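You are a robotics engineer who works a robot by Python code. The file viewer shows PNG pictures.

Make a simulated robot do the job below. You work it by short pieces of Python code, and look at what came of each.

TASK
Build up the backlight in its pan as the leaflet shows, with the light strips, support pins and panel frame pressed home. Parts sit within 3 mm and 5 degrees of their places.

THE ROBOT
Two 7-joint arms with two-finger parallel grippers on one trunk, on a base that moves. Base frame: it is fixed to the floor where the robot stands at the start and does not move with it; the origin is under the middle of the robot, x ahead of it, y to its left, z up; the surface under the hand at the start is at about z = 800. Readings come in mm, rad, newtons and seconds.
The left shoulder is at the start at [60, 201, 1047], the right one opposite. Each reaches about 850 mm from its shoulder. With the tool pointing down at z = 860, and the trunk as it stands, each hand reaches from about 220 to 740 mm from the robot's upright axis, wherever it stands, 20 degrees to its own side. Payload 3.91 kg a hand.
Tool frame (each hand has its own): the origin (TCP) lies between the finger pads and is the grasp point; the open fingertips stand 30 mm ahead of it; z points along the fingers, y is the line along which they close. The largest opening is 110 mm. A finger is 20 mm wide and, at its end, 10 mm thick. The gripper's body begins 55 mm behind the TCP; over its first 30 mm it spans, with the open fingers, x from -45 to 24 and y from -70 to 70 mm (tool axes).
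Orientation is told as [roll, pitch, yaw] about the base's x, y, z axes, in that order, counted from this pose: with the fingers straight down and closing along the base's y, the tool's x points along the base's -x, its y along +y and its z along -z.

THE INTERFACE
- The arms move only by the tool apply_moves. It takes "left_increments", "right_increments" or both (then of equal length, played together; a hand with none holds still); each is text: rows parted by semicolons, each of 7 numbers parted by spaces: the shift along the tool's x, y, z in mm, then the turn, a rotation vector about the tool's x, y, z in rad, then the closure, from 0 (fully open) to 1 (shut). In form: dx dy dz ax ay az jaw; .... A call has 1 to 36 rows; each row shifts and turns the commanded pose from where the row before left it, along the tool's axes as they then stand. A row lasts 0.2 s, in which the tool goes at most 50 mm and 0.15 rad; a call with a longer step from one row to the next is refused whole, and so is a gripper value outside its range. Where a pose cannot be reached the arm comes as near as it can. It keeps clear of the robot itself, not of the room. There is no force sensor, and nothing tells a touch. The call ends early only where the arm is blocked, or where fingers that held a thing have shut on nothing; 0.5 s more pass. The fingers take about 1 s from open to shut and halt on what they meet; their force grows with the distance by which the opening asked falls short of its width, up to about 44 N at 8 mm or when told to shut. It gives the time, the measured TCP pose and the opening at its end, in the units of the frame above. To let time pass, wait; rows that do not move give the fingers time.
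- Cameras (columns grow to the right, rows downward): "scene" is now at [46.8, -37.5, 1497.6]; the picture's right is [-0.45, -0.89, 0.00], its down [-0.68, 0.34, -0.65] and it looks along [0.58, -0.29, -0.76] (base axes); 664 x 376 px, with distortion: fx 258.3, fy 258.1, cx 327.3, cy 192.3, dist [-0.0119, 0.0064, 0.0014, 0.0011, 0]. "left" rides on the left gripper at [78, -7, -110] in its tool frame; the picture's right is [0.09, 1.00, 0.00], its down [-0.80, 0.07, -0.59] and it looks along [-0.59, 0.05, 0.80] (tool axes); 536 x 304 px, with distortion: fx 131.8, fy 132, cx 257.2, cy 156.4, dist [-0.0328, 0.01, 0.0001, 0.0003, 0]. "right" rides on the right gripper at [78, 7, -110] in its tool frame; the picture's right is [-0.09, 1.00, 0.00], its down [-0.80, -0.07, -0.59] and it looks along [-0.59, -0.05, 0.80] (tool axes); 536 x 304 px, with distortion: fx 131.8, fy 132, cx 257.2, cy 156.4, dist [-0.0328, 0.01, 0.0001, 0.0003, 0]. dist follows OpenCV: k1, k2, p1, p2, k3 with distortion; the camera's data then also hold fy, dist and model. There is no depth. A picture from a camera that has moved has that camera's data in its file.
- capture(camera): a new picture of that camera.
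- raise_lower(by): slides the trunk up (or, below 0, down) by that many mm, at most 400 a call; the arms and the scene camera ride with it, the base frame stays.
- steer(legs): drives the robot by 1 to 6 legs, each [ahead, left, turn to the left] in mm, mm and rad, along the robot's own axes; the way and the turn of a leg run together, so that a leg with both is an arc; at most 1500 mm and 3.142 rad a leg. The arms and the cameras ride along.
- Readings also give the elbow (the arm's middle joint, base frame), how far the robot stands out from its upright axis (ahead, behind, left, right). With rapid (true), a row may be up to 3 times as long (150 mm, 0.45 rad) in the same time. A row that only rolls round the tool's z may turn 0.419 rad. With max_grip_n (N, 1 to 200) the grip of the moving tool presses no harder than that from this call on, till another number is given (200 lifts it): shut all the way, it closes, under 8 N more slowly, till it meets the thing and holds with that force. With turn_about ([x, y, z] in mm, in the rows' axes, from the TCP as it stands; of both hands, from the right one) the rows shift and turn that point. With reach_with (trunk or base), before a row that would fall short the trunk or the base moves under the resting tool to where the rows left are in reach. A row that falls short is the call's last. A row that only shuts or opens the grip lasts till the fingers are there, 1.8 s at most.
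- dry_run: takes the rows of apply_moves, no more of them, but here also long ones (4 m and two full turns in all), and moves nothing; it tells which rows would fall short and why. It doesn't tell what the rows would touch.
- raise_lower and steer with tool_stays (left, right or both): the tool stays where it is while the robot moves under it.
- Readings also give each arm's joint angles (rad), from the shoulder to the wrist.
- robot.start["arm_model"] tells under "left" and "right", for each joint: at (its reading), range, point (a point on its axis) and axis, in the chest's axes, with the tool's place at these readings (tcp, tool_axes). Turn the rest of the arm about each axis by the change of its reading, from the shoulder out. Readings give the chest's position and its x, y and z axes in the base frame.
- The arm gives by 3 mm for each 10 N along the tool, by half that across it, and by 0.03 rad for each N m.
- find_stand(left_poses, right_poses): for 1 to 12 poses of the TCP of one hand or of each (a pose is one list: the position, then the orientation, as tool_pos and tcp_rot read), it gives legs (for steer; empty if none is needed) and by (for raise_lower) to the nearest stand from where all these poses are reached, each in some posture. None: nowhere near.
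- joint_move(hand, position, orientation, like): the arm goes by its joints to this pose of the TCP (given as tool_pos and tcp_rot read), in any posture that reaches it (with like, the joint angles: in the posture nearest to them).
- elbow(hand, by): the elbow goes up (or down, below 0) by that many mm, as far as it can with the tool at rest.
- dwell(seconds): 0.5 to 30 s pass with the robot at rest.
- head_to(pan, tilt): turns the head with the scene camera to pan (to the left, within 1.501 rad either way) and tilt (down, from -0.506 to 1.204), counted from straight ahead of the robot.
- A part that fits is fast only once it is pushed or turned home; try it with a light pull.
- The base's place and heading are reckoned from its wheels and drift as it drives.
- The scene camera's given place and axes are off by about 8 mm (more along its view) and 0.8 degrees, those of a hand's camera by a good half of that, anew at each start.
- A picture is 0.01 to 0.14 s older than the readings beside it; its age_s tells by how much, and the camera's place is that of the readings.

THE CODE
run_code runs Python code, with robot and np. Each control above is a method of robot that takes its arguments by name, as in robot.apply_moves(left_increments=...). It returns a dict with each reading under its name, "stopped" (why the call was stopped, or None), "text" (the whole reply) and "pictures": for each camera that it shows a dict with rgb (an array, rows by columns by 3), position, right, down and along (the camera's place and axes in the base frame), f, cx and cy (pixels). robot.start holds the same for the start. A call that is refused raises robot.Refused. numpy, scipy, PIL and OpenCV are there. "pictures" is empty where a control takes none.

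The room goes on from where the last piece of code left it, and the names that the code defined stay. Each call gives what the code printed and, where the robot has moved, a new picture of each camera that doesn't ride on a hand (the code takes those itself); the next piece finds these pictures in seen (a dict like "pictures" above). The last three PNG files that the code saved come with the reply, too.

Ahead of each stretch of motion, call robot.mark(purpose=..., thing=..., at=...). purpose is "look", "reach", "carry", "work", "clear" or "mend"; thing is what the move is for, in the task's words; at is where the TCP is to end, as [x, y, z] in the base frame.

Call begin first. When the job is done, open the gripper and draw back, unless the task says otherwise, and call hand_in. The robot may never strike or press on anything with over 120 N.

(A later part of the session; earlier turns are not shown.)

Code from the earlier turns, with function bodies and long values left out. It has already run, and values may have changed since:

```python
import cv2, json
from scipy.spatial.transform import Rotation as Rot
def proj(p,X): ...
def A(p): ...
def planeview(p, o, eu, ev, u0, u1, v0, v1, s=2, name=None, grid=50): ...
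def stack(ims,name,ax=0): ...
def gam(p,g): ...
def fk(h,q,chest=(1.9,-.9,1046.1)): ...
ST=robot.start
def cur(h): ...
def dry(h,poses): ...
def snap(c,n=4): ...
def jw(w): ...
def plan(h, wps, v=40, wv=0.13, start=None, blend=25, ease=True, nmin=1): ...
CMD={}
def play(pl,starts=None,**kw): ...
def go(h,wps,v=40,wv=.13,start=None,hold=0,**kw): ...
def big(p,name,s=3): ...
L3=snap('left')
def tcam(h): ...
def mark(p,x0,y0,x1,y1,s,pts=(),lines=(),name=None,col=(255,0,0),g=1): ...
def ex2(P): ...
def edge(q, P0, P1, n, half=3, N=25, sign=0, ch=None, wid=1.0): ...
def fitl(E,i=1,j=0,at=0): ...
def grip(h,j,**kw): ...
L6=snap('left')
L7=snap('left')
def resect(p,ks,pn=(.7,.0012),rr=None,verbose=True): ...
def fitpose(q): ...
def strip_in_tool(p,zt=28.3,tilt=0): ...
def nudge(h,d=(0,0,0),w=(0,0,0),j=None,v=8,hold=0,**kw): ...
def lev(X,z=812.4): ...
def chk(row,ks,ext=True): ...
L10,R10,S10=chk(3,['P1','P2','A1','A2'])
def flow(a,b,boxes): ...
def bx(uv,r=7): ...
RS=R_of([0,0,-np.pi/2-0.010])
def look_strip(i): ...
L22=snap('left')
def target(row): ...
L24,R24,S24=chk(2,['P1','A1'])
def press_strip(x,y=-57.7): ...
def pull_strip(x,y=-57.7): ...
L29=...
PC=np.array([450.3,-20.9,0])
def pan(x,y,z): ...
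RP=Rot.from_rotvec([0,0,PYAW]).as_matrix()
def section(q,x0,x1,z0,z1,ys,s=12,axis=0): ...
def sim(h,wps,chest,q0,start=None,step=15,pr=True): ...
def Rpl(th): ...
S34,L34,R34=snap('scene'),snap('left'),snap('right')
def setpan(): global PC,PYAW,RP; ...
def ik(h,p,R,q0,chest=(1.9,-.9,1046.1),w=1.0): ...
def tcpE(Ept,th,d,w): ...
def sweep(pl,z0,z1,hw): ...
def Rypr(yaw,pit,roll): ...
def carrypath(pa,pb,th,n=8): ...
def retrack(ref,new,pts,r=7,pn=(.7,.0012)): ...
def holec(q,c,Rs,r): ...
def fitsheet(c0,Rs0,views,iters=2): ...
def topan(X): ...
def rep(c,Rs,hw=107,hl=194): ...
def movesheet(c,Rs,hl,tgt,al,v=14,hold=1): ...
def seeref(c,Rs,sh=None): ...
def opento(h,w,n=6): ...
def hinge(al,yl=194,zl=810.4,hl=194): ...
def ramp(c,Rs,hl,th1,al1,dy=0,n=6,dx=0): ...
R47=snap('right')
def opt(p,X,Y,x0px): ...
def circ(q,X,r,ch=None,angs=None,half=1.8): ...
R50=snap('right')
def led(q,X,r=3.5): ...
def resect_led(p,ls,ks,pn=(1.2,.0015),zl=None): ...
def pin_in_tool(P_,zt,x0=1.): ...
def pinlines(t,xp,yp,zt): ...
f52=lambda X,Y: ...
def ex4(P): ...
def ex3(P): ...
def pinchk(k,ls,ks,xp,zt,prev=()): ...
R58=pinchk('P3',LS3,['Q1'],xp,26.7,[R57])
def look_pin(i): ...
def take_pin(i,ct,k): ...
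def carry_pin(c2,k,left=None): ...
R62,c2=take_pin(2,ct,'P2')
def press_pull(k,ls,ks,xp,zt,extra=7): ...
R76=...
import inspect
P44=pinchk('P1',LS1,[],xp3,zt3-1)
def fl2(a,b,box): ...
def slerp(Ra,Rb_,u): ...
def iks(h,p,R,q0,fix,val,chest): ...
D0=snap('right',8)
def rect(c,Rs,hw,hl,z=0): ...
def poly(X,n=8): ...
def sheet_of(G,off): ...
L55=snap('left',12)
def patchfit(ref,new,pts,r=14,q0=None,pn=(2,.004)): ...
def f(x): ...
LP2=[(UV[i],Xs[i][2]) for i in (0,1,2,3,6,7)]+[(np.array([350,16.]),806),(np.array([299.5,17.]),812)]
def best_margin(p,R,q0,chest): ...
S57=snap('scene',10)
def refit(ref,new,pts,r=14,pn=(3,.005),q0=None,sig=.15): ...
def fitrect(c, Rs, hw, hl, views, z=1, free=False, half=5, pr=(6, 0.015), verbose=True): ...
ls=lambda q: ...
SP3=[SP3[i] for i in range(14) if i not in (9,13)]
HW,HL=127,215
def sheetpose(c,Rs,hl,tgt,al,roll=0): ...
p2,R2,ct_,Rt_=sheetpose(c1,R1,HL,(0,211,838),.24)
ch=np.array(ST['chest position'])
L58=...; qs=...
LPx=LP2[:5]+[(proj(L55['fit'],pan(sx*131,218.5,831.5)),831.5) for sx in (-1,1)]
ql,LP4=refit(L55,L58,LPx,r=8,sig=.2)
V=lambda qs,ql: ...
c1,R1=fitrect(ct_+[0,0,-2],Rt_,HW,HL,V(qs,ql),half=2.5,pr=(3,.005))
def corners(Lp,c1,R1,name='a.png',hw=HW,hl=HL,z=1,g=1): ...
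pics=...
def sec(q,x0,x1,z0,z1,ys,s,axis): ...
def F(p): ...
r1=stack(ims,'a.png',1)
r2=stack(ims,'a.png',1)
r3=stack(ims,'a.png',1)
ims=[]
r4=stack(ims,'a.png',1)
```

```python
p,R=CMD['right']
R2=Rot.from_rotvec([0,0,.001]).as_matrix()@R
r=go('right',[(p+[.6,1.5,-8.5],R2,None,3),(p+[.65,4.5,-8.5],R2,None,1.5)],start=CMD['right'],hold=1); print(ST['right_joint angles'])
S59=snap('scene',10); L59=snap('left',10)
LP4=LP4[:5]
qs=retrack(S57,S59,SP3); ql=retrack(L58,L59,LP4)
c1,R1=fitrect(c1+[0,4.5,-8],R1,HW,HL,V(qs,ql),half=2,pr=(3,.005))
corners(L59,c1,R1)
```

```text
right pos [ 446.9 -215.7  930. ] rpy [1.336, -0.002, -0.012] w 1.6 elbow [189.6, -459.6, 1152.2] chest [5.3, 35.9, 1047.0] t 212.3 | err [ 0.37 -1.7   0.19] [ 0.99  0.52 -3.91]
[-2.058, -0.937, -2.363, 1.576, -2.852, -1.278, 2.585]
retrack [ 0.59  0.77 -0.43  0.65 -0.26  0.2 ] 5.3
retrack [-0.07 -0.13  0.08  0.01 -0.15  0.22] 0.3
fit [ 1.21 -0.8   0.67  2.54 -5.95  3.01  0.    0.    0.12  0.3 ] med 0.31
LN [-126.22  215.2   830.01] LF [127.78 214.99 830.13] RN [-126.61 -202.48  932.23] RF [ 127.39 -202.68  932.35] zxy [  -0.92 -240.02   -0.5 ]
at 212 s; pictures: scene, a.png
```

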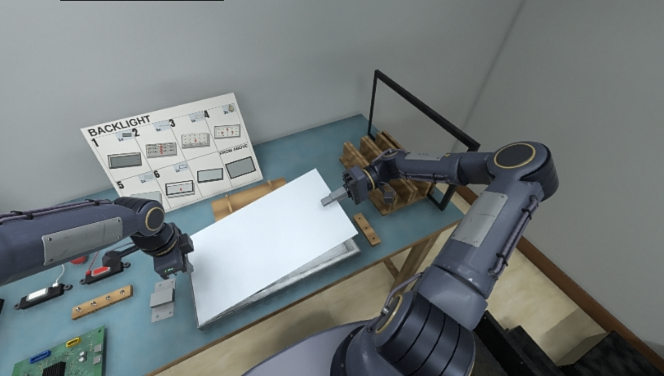

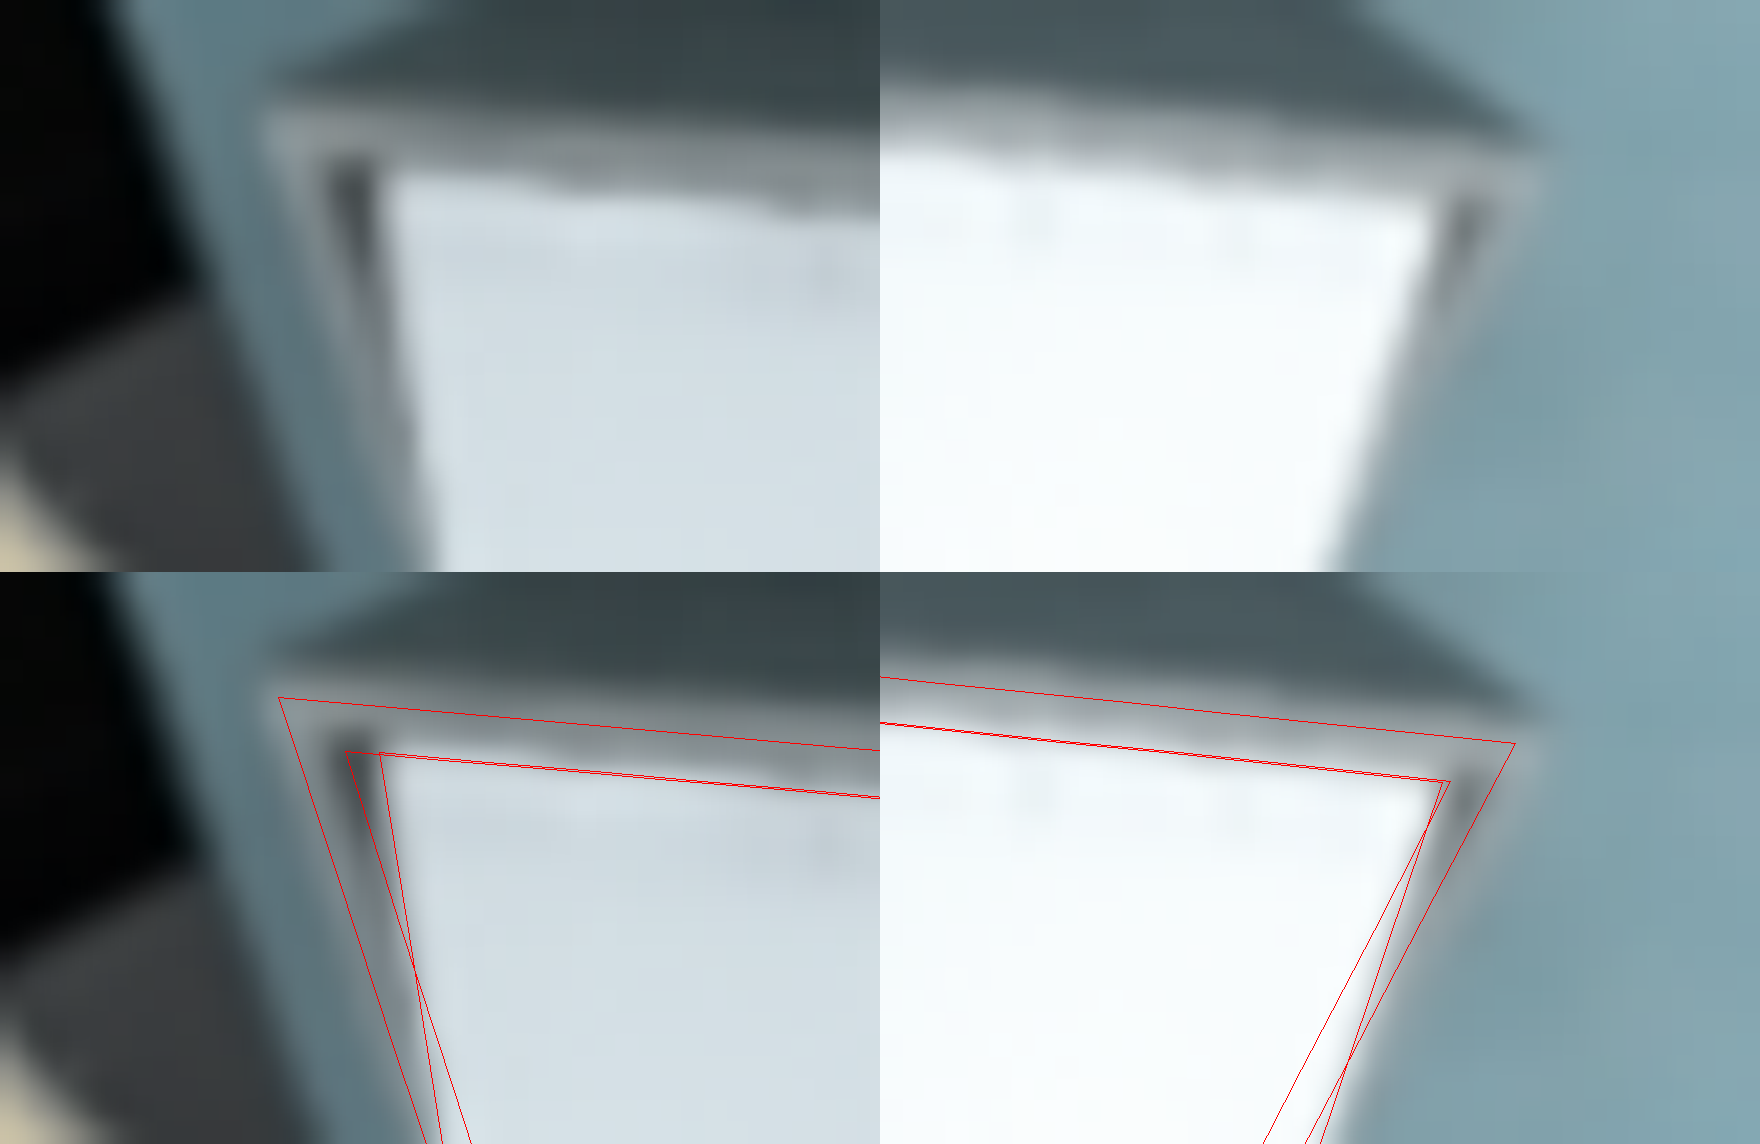

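```python
p,R=cur('right'); E0=c1+R1@[0,-HL,-1]; et=R.T@(E0-p); print('E in tool',et)
pc,Rc_=CMD['right']; th0=np.arcsin(-Rc_[2,2]); al0=.240
et0=np.array([et[0],-.8,et[2]]); Ec=pc+Rc_@et0
def relpose(al,th_,w,dy=0,dz=0,dx=0,zt=None):
    dE=RP@[dx,dy-2*HL*(np.cos(al)-np.cos(al0)),dz+2*HL*(np.sin(al)-np.sin(al0))]
    R2=Rot.from_rotvec(-RP[:,0]*(th_-th0)).as_matrix()@Rc_
    return Ec+dE-R2@[et0[0],-w/2,et0[2]],R2,jw(w)
qn=np.array(ST['right_joint angles'])
for a_ in ((.11,.3,100),(.065,.3,100),(.065,.36,100),(.065,.3,100,-48),(.065,.36,100,-48)):
    P_=relpose(*a_); qq,m=best_margin(P_[0],P_[1],qn,ch); print(a_,P_[0],qq,m,np.round(fk('right',qq,ch)[2][[3,5]]).tolist())
pl=[relpose(al0+u*(.105-al0),th0+u*(.32-th0),2+98*u,dy=.5*u) for u in np.linspace(0,1,11)[1:]]
print(np.array([x[0] for x in pl]))
r=dry('right',pl+[relpose(.065,.32,100),relpose(.065,.32,100,-48)])
if 'every row' in r['text']:
    robot.mark(purpose='carry',thing='diffuser plate',at=[float(v) for v in relpose(.065,.32,100)[0]])
    play({'right':pl+pl[-1:]},{'right':CMD['right']}); print(ST['right_joint angles'])
    S60=snap('scene',10); L60=snap('left',10); D3=snap('right',8)
    qs=retrack(S57,S60,SP3); ql=retrack(L58,L60,LP4)
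    c2_,R2_=hinge(.105,215,830,HL)
    c2_,R2_=fitrect(c2_+[.7,0,0],R2_,HW,HL,V(qs,ql),half=2.5,pr=(3,.01))
    corners(L60,c2_,R2_); big(D3,'b.png',3)
```

```text
E in tool [-0.47 -0.76 -8.83]
(0.11, 0.3, 100) [ 446.43 -209.29  921.25] [-2.14 -0.88 -2.5   1.59 -2.79 -1.25  2.52] 0.069 [[204.0, -445.0, 1176.0], [445.0, -405.0, 982.0]]
(0.065, 0.3, 100) [ 446.41 -210.98  901.97] [-2.14 -0.92 -2.51  1.58 -2.81 -1.24  2.49] 0.051 [[209.0, -449.0, 1162.0], [445.0, -407.0, 962.0]]
(0.065, 0.36, 100) [ 446.44 -208.31  900.5 ] [-2.16 -0.89 -2.53  1.6  -2.83 -1.2   2.51] 0.035 [[210.0, -443.0, 1173.0], [445.0, -400.0, 973.0]]
(0.065, 0.3, 100, -48) [ 445.92 -258.98  901.97] [-2.1  -0.93 -2.54  1.46 -2.84 -1.38  2.49] 0.026 [[201.0, -454.0, 1158.0], [444.0, -455.0, 962.0]]
(0.065, 0.36, 100, -48) [ 445.94 -256.31  900.5 ] [-2.12 -0.9  -2.56  1.48 -2.85 -1.34  2.49] 0.009 [[202.0, -449.0, 1169.0], [444.0, -448.0, 973.0]]
[[ 446.51 -214.07  929.04]
 [ 446.5  -214.03  928.04]
 [ 446.48 -213.84  926.99]
 [ 446.47 -213.49  925.91]
 [ 446.46 -212.98  924.79]
 [ 446.45 -212.32  923.64]
 [ 446.45 -211.5   922.44]
 [ 446.44 -210.53  921.21]
 [ 446.44 -209.4   919.94]
 [ 446.44 -208.12  918.64]]
every row is in reach
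right pos [ 444.7 -207.3  919.9] rpy [1.254, -0.001, -0.013] w 100.4 elbow [197.3, -453.8, 1166.7] chest [4.6, 35.2, 1046.4] t 214.5 | err [-1.74  0.82  1.26] [ 3.22  1.3  -5.11]
[-2.096, -0.895, -2.41, 1.613, -2.866, -1.213, 2.578]
retrack [ 0.32  0.86  0.48  0.35  0.05 -0.25] 5.7
retrack [-0.03  0.02  0.12 -0.07  0.06  0.06] 0.4
fit [-0.74  0.99  0.8  -4.12 -2.42 -1.79  0.   -0.   -0.04  0.25] med 0.4
LN [-126.61  216.12  829.62] LF [127.39 215.67 830.24] RN [-127.49 -211.32  876.43] RF [ 126.51 -211.77  877.06] zxy [  -2.06 -109.09   -2.48]
at 215 s; pictures: scene, a.png, b.png
```

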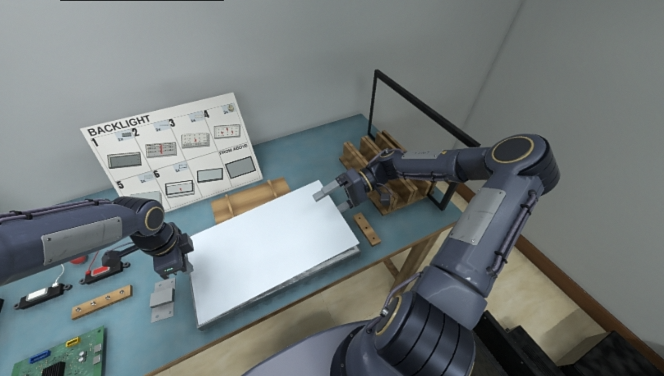

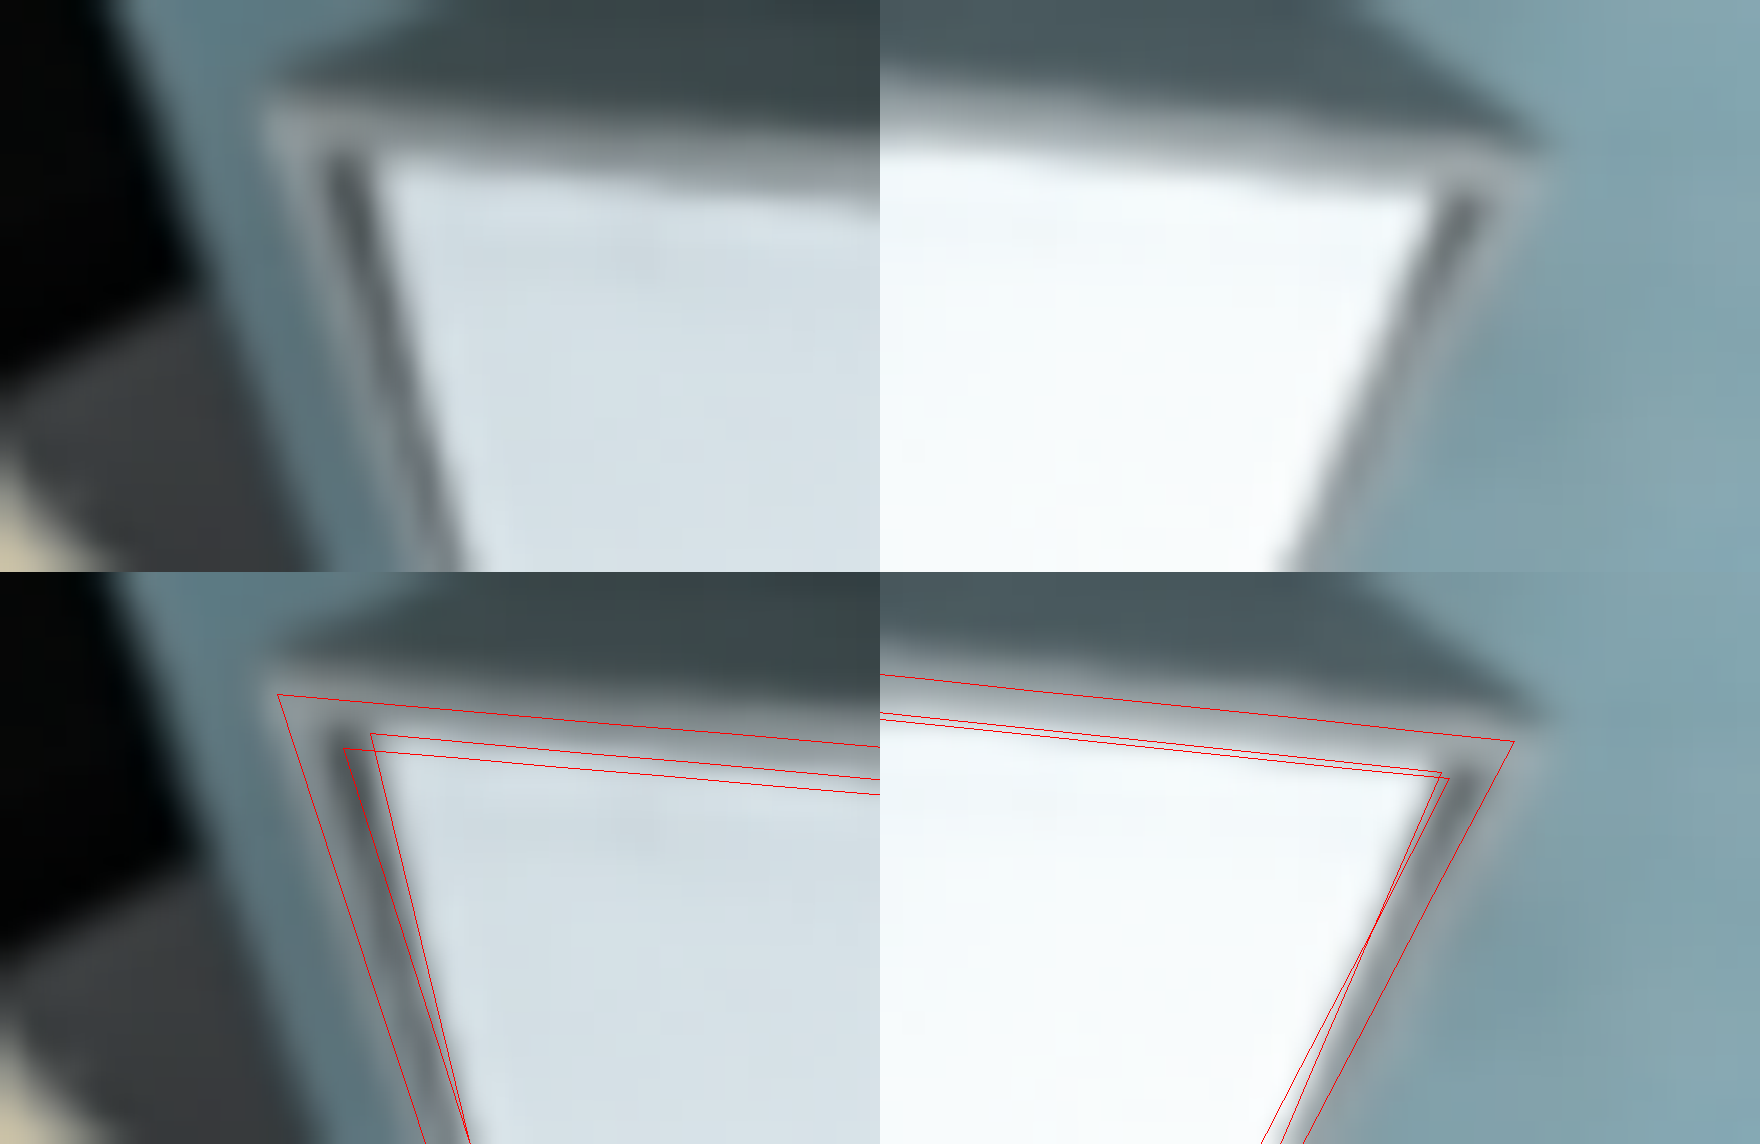

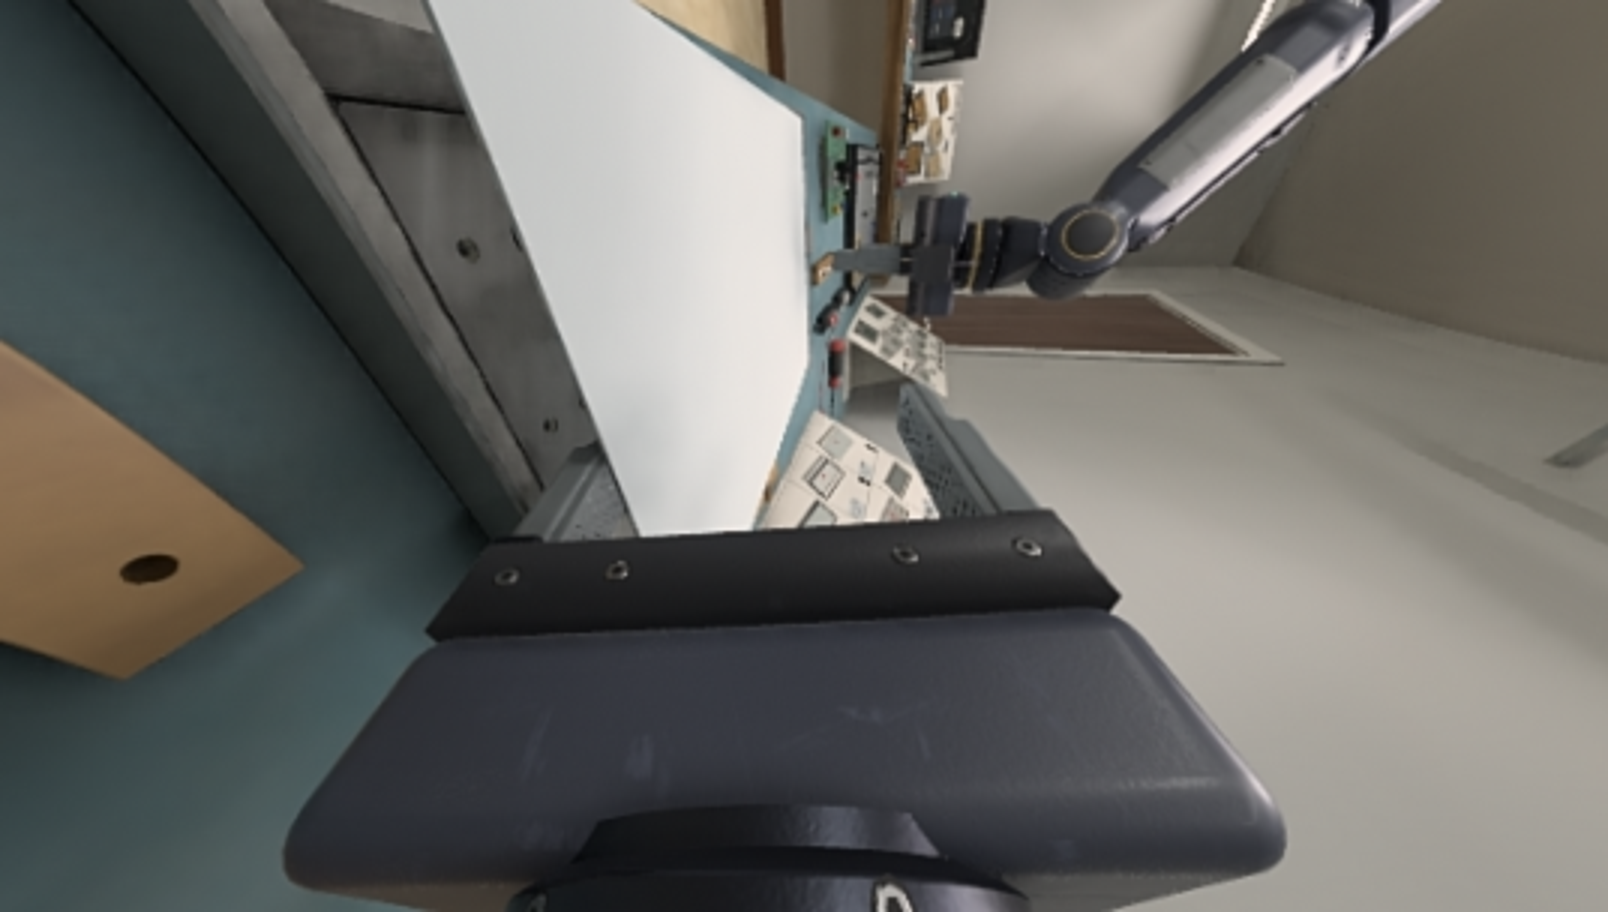

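```python
t=A(tcam('right')); t['rgb']=gam(D0,.6)['rgb']
stack([planeview(t,[x_,0,0],[0,1,0],[0,0,1],5,50,-45,40,10,grid=10) for x_ in (0,10,14)],'c.png',1)
P1_=relpose(.066,.31,100,dy=0,dx=1.2)
robot.mark(purpose='carry',thing='diffuser plate',at=[float(v) for v in P1_[0]])
pl={'right':plan('right',[P1_],v=4,start=CMD['right']),'left':plan('left',[(pan(0,205,868),RS,1,8),(pan(0,205,861),RS,1,2.5)],start=CMD['left'])}
pl['left']+=pl['left'][-1:]
play(pl,dict(CMD)); print(ST['right_joint angles'])
S61=snap('scene',10); L61=snap('left',10); D4=snap('right',8)
qs=retrack(S57,S61,SP3)
big(L61,'a.png',3); big(D4,'b.png',3)
```

```text
right pos [ 447.8 -208.6  900.1] rpy [1.267, 0.0, -0.011] w 100.4 elbow [204.6, -454.1, 1157.0] chest [5.4, 36.2, 1046.2] t 216.5 | err [ 0.19  1.91 -2.07] [ 6.23  2.3  -3.09]
left pos [449.9 183.7 863.1] rpy [-0.002, 0.0, -1.582] w 0.3 elbow [278.1, 314.0, 1297.0] chest [5.4, 36.2, 1046.2] t 216.5 | err [-1.17  0.37  2.1 ] [ 0.02  2.   -1.2 ]
[-2.115, -0.937, -2.457, 1.583, -2.859, -1.22, 2.532]
retrack [ 0.66  1.07 -0.57  0.6   0.02  0.28] 82.8
at 217 s; pictures: scene, c.png, a.png, b.png
```

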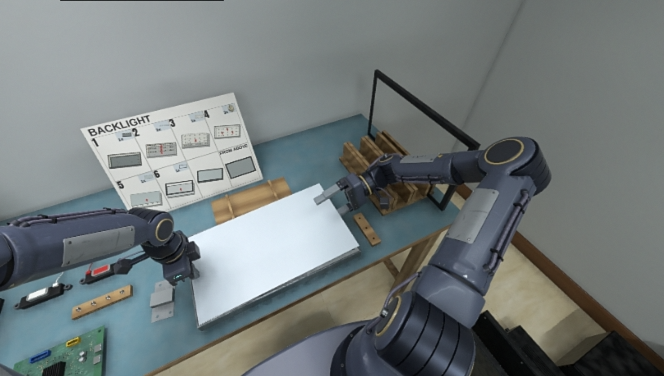

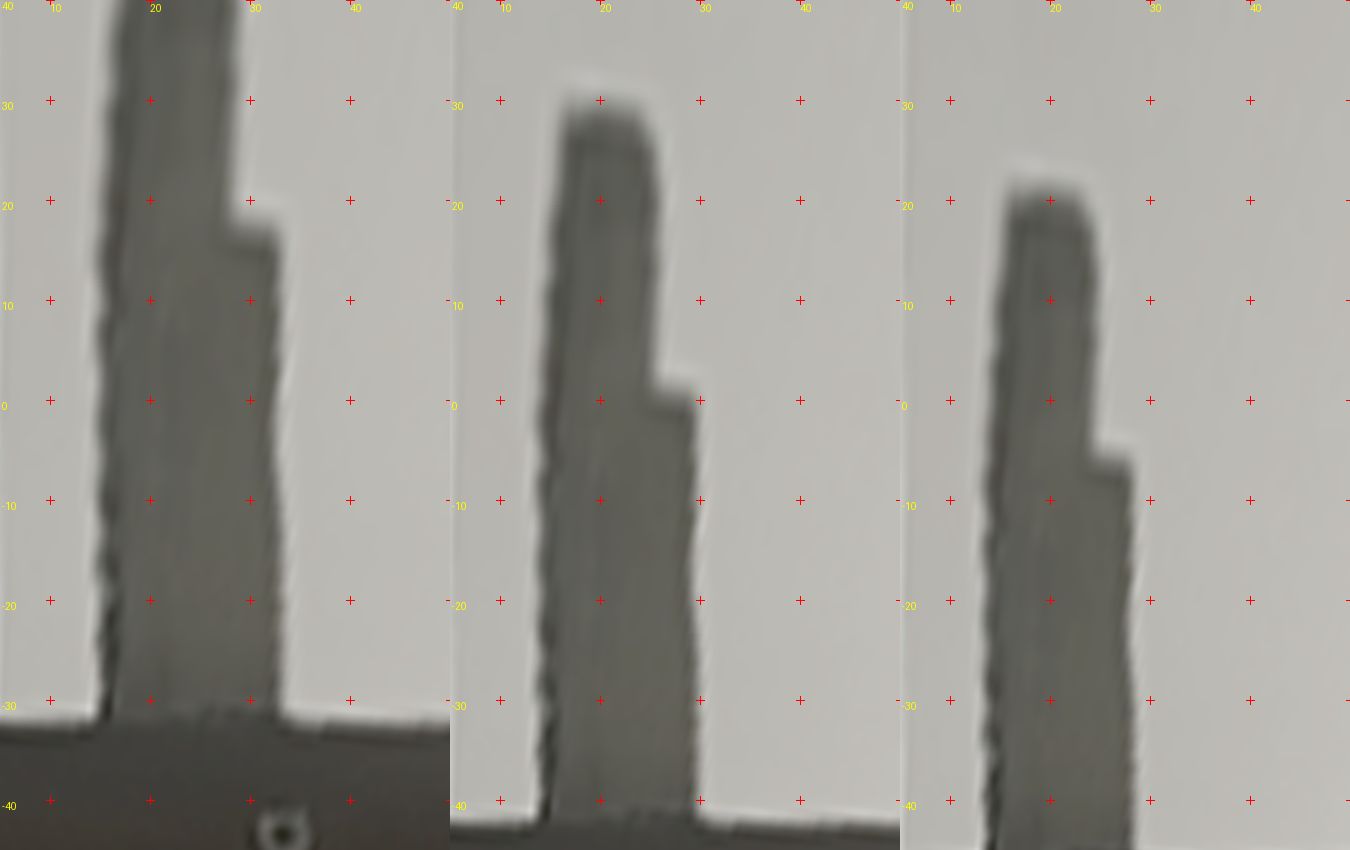

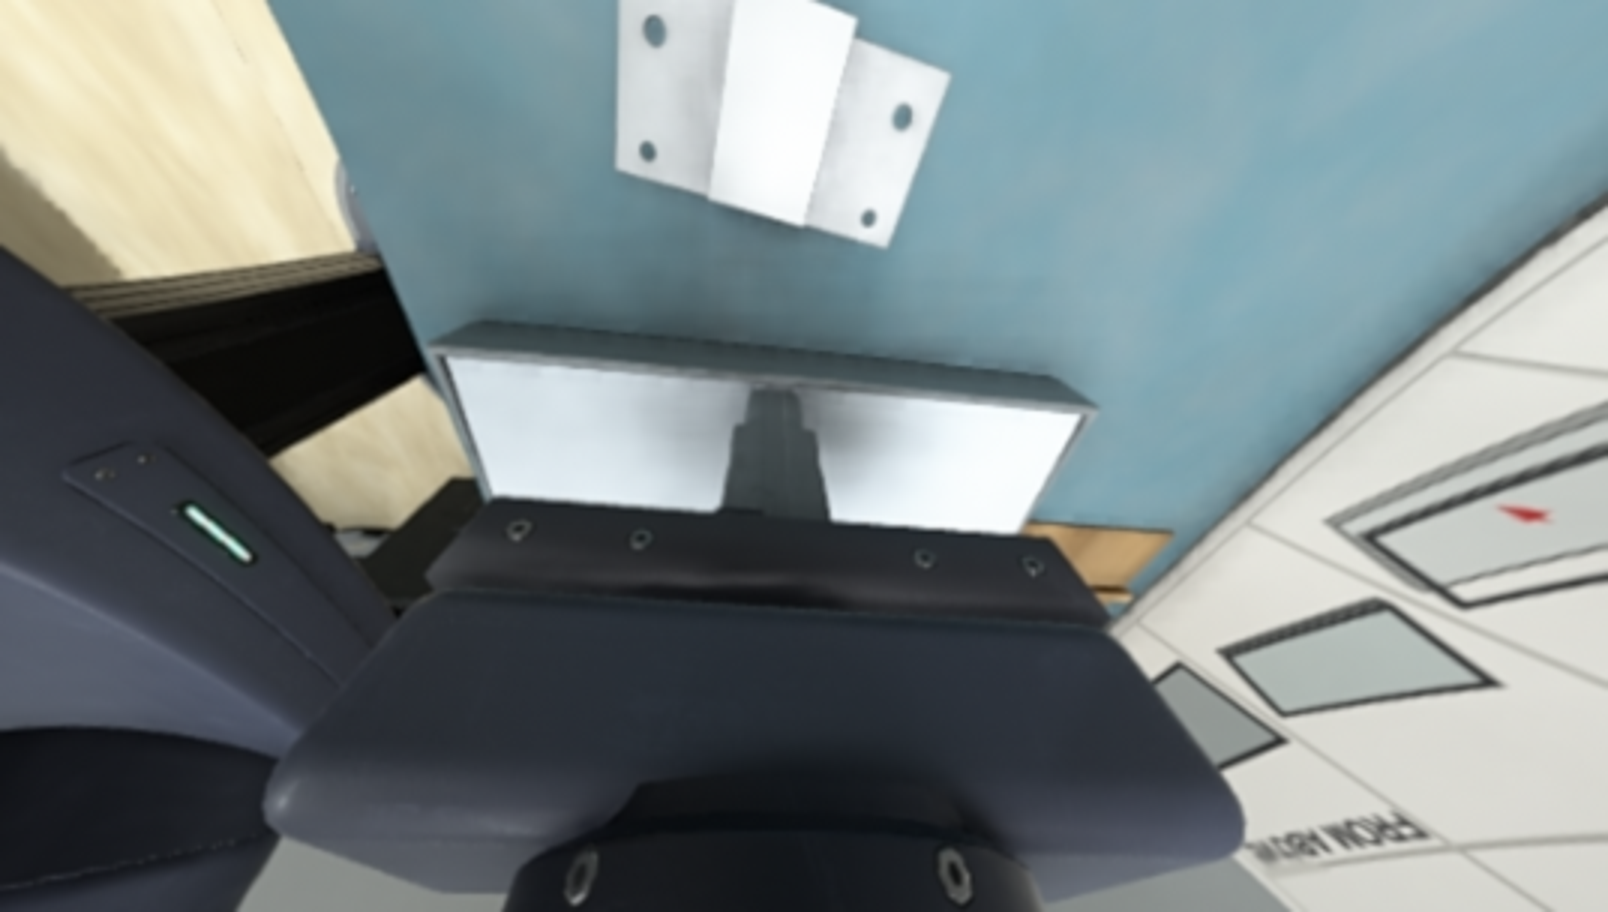

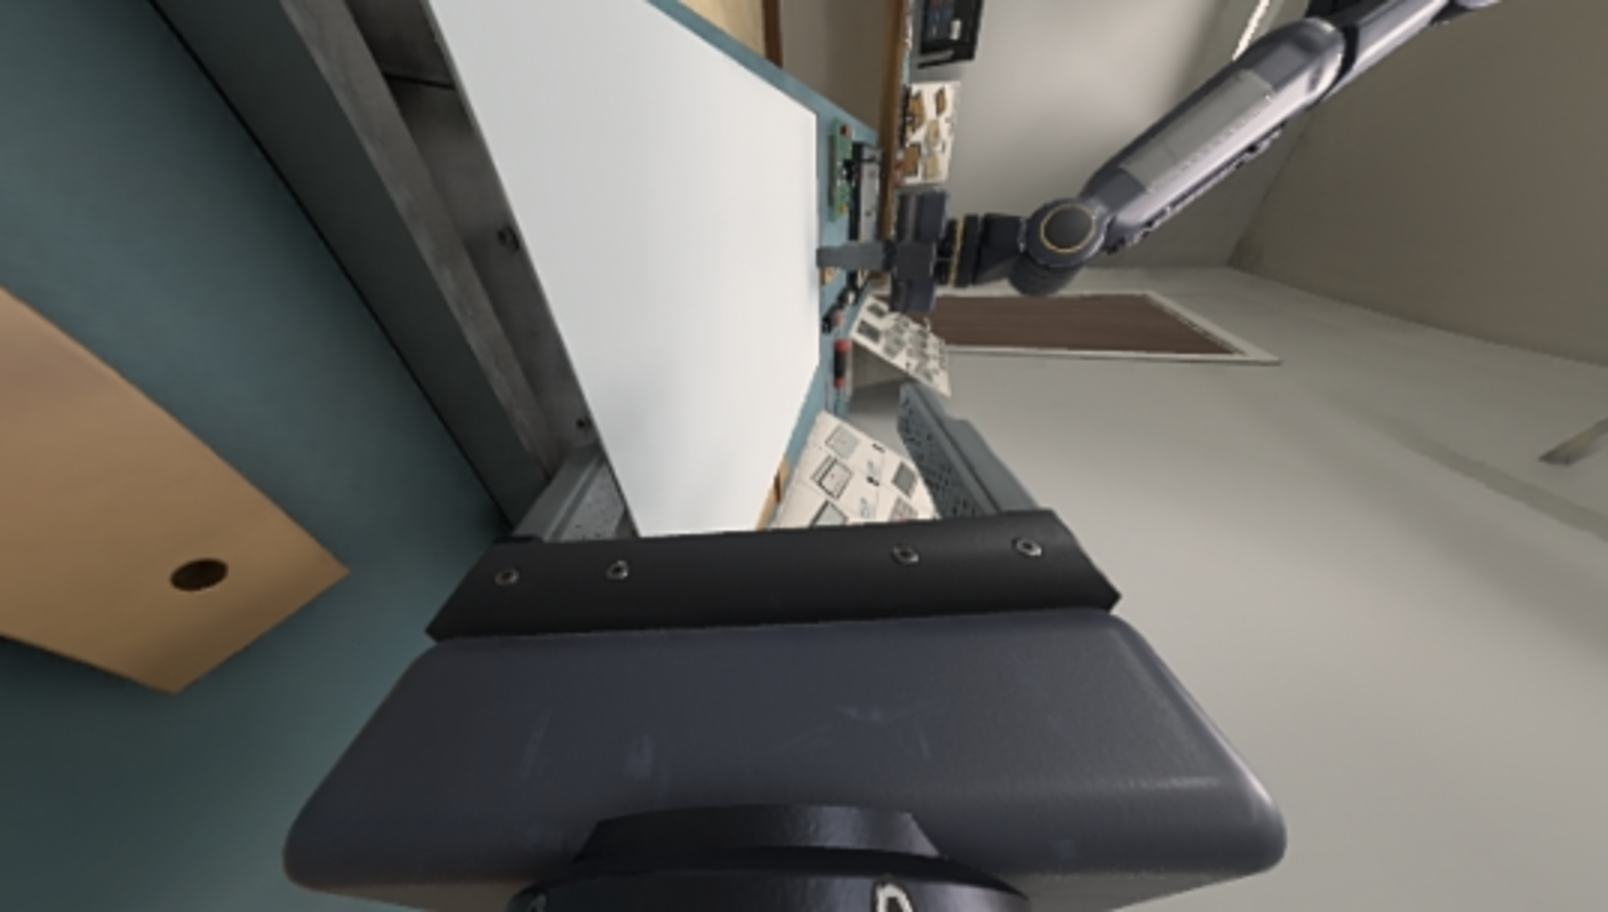

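```python
LP5=[LP4[i] for i in range(5)]
ql,LP5=refit(L60,L61,LP5,r=8,sig=.2)
SP4=[SP3[i] for i in range(len(SP3)) if np.abs(flow(S57,S61,[bx(SP3[i][0],7)])).max()<.6]; print(len(SP4))
qs=retrack(S57,S61,SP4)
V=lambda qs,ql:[(qs,[('N',(-205,-20)),('F',(-205,190)),('R',(-120,-25)),('R',(70,120))],-1,.5),(ql,[('L',(-120,-25)),('L',(25,120)),('N',(160,208)),('F',(160,208))],-1,.25)]
c2_,R2_=hinge(.062,216,830,HL); c2_,R2_=fitrect(c2_+[.5,0,0],R2_,HW,HL,V(qs,ql),half=2,pr=(3,.005))
robot.mark(purpose='clear',thing='diffuser plate',at=[447,-256,901])
r=nudge('right',RP@[0,-31,0],v=5,hold=1); print(ST['right_joint angles'])
S62=snap('scene',10); L62=snap('left',10); D5=snap('right',8)
qs=retrack(S57,S62,SP4); ql=retrack(L61,L62,LP5)
c3_,R3_=hinge(.04,216,830,HL); c3_,R3_=fitrect(c3_+[.5,0,0],R3_,HW,HL,V(qs,ql),half=2,pr=(3,.005))
corners(L62,c3_,R3_); big(D5,'b.png',3)
```

```text
refit [-1.8  -3.14  0.64 -4.71  3.39  4.99] [-0.1  0.5  0.1 -0.3 -0.4  0.1  0.6 -0.8 -0.   0.5]
10
retrack [ 0.43  1.28 -0.42  0.82  0.03  0.22] 1.3
fit [ 0.39 -0.35  0.45 -2.78 -2.62  1.59  0.    0.    0.03  0.3 ] med 0.28
LN [-126.41  215.42  829.52] LF [127.58 215.83 830.19] RN [-125.8  -213.68  857.34] RF [ 128.19 -213.27  858.02] zxy [  1.42 -64.75  -2.65]
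right pos [ 446.7 -241.4  901.4] rpy [1.267, 0.0, -0.011] w 100.4 elbow [196.1, -456.7, 1154.5] chest [5.5, 36.1, 1046.1] t 218.5 | err [-0.6   0.11 -0.77] [ 6.23  2.3  -3.09]
[-2.091, -0.939, -2.471, 1.506, -2.873, -1.311, 2.529]
retrack [ 0.55  1.3  -0.01  0.82 -0.2   0.21] 1.3
retrack [ 0.03 -0.01  0.64 -0.06 -0.31 -0.06] 0.3
fit [ 0.63 -0.47  0.46 -2.51 -2.44  2.91 -0.    0.    0.02  0.14] med 0.31
LN [-126.47  215.15  829.62] LF [127.53 215.89 830.24] RN [-125.26 -214.46  847.88] RF [ 128.74 -213.72  848.5 ] zxy [  2.81 -42.48  -2.46]
at 218 s; pictures: scene, a.png, b.png
```

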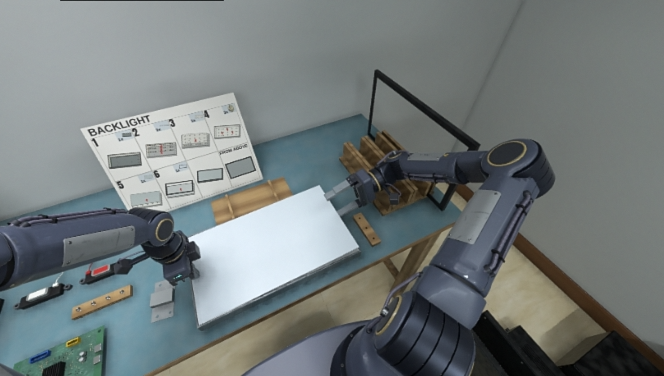

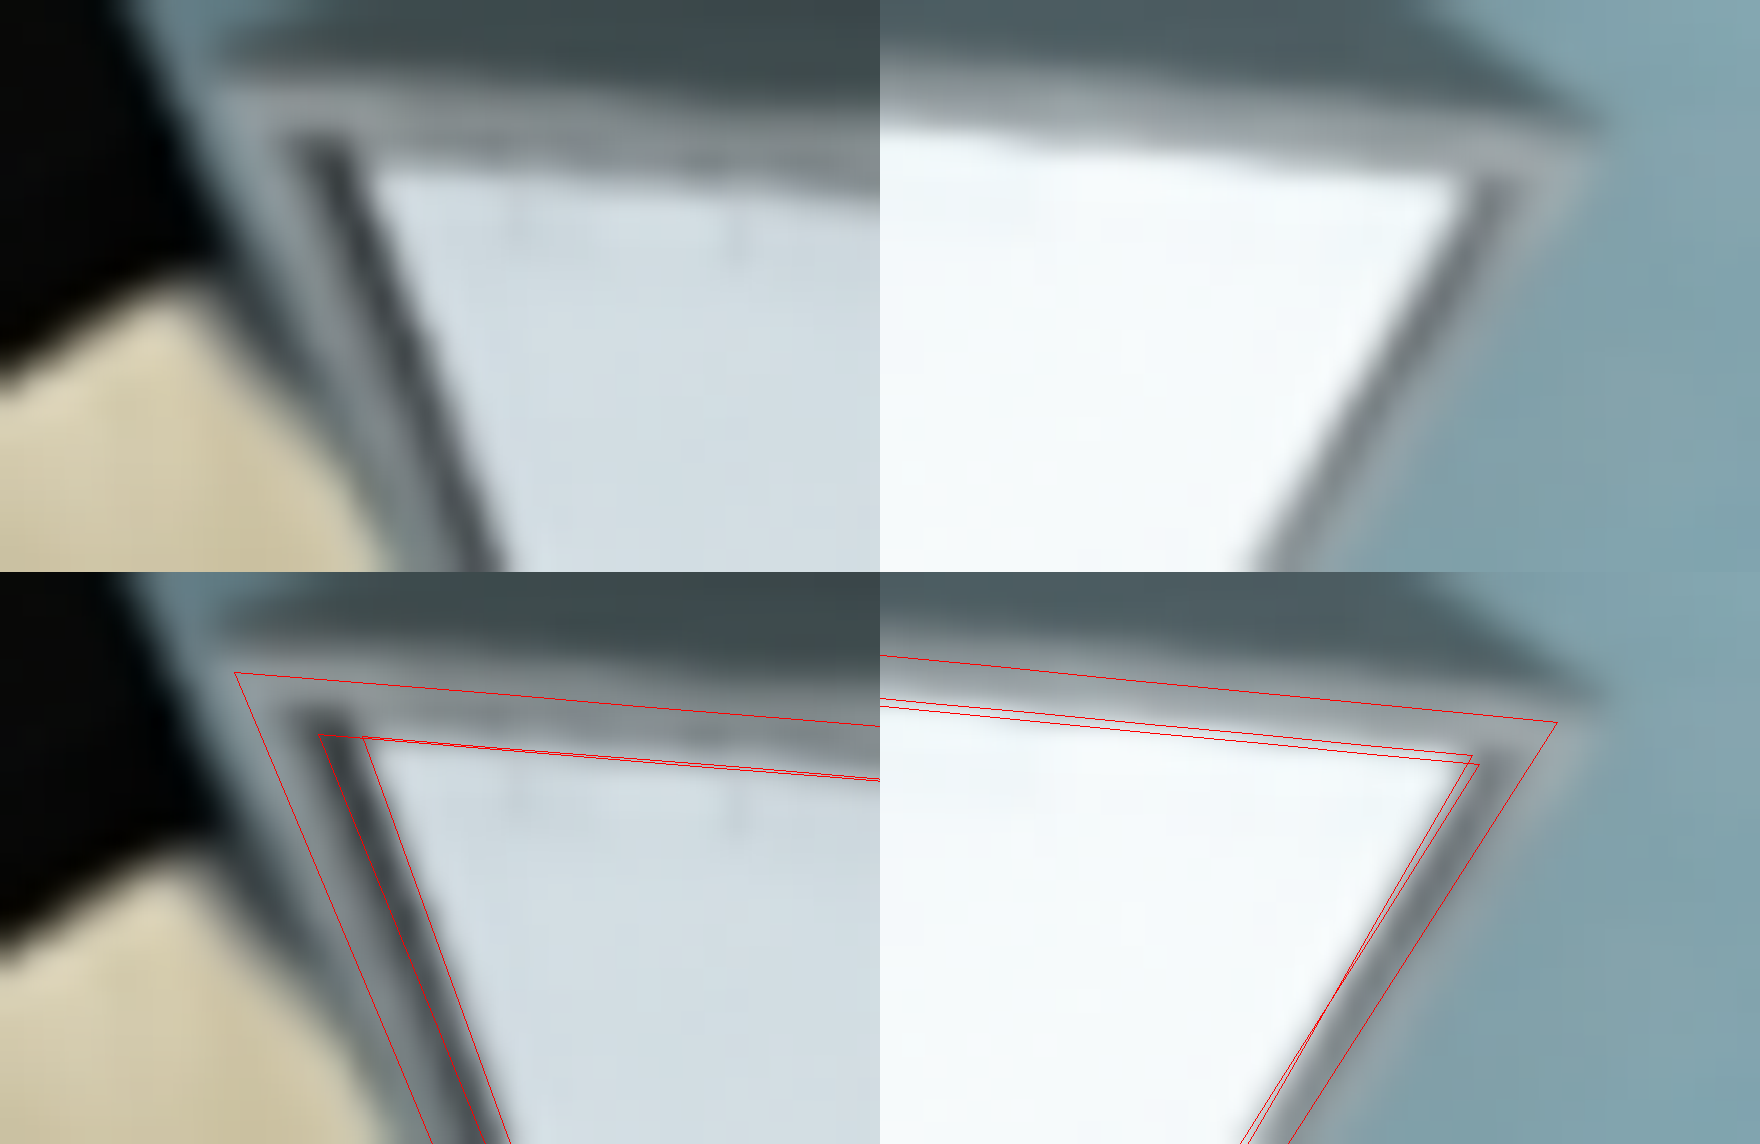

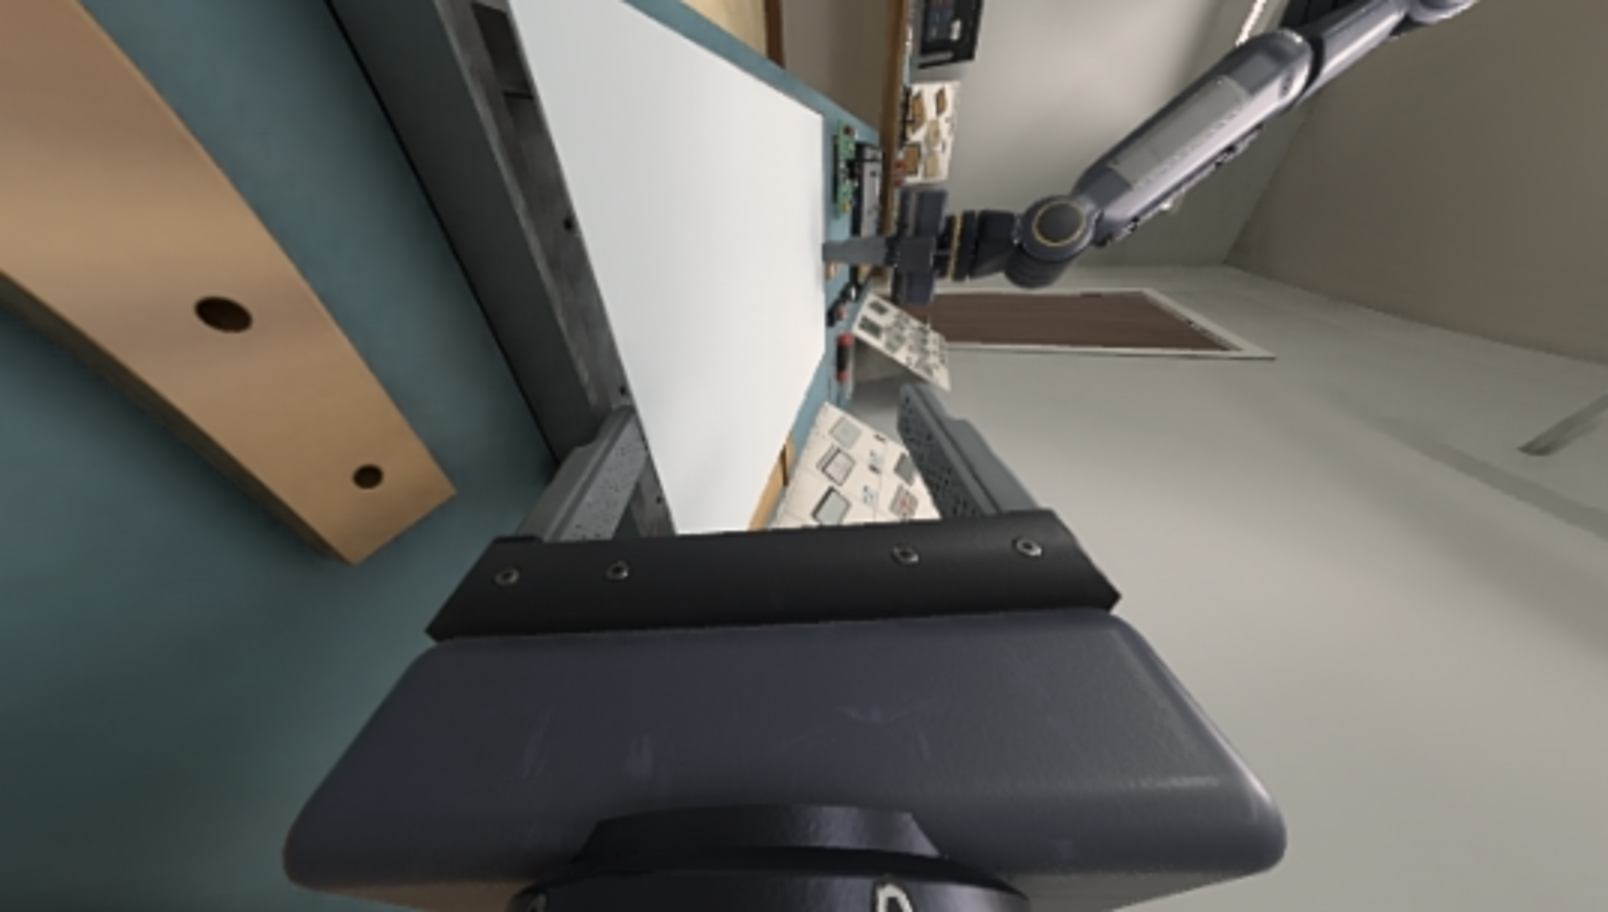

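```python
p,R=CMD['right']
r=go('right',[(p+[-1,-3,-2],R,None,2),(p+[-1,-16,-2],R,None,3)],start=CMD['right'],hold=1); print(ST['right_joint angles'])
S63=snap('scene',10); L63=snap('left',10); D6=snap('right',10)
qs=retrack(S57,S63,SP4); ql=retrack(L61,L63,LP5)
c4_,R4_=hinge(0,215.7,830,HL); c4_,R4_=fitrect(c4_+[.5,0,0],R4_,HW,HL,V(qs,ql),half=1.5,pr=(2,.003))
corners(L63,c4_,R4_); mark(D6,130,0,300,185,7,g=.7,name='b.png'); mark(S63,175,175,375,340,8,name='c.png')
```

```text
right pos [ 443.8 -257.7  899.3] rpy [1.265, 0.0, -0.011] w 100.3 elbow [192.8, -454.6, 1152.5] chest [5.5, 36.2, 1046.0] t 220.5 | err [-2.5  -0.19 -0.87] [ 4.23  2.32 -3.09]
[-2.086, -0.934, -2.501, 1.471, -2.866, -1.36, 2.508]
retrack [ 0.68  1.32  0.12  0.7  -0.25  0.41] 1.5
retrack [ 0.03 -0.58  1.06  0.59 -0.74 -0.51] 0.3
fit [-0.24 -0.92 -0.12 -1.54 -6.12  1.16  0.   -0.    0.02  0.55] med 0.31
LN [-126.97  214.63  828.78] LF [127.02 214.93 830.34] RN [-126.48 -215.36  829.42] RF [ 127.52 -215.07  830.98] zxy [ 1.15 -1.48 -6.14]
at 221 s; pictures: scene, a.png, b.png, c.png
```

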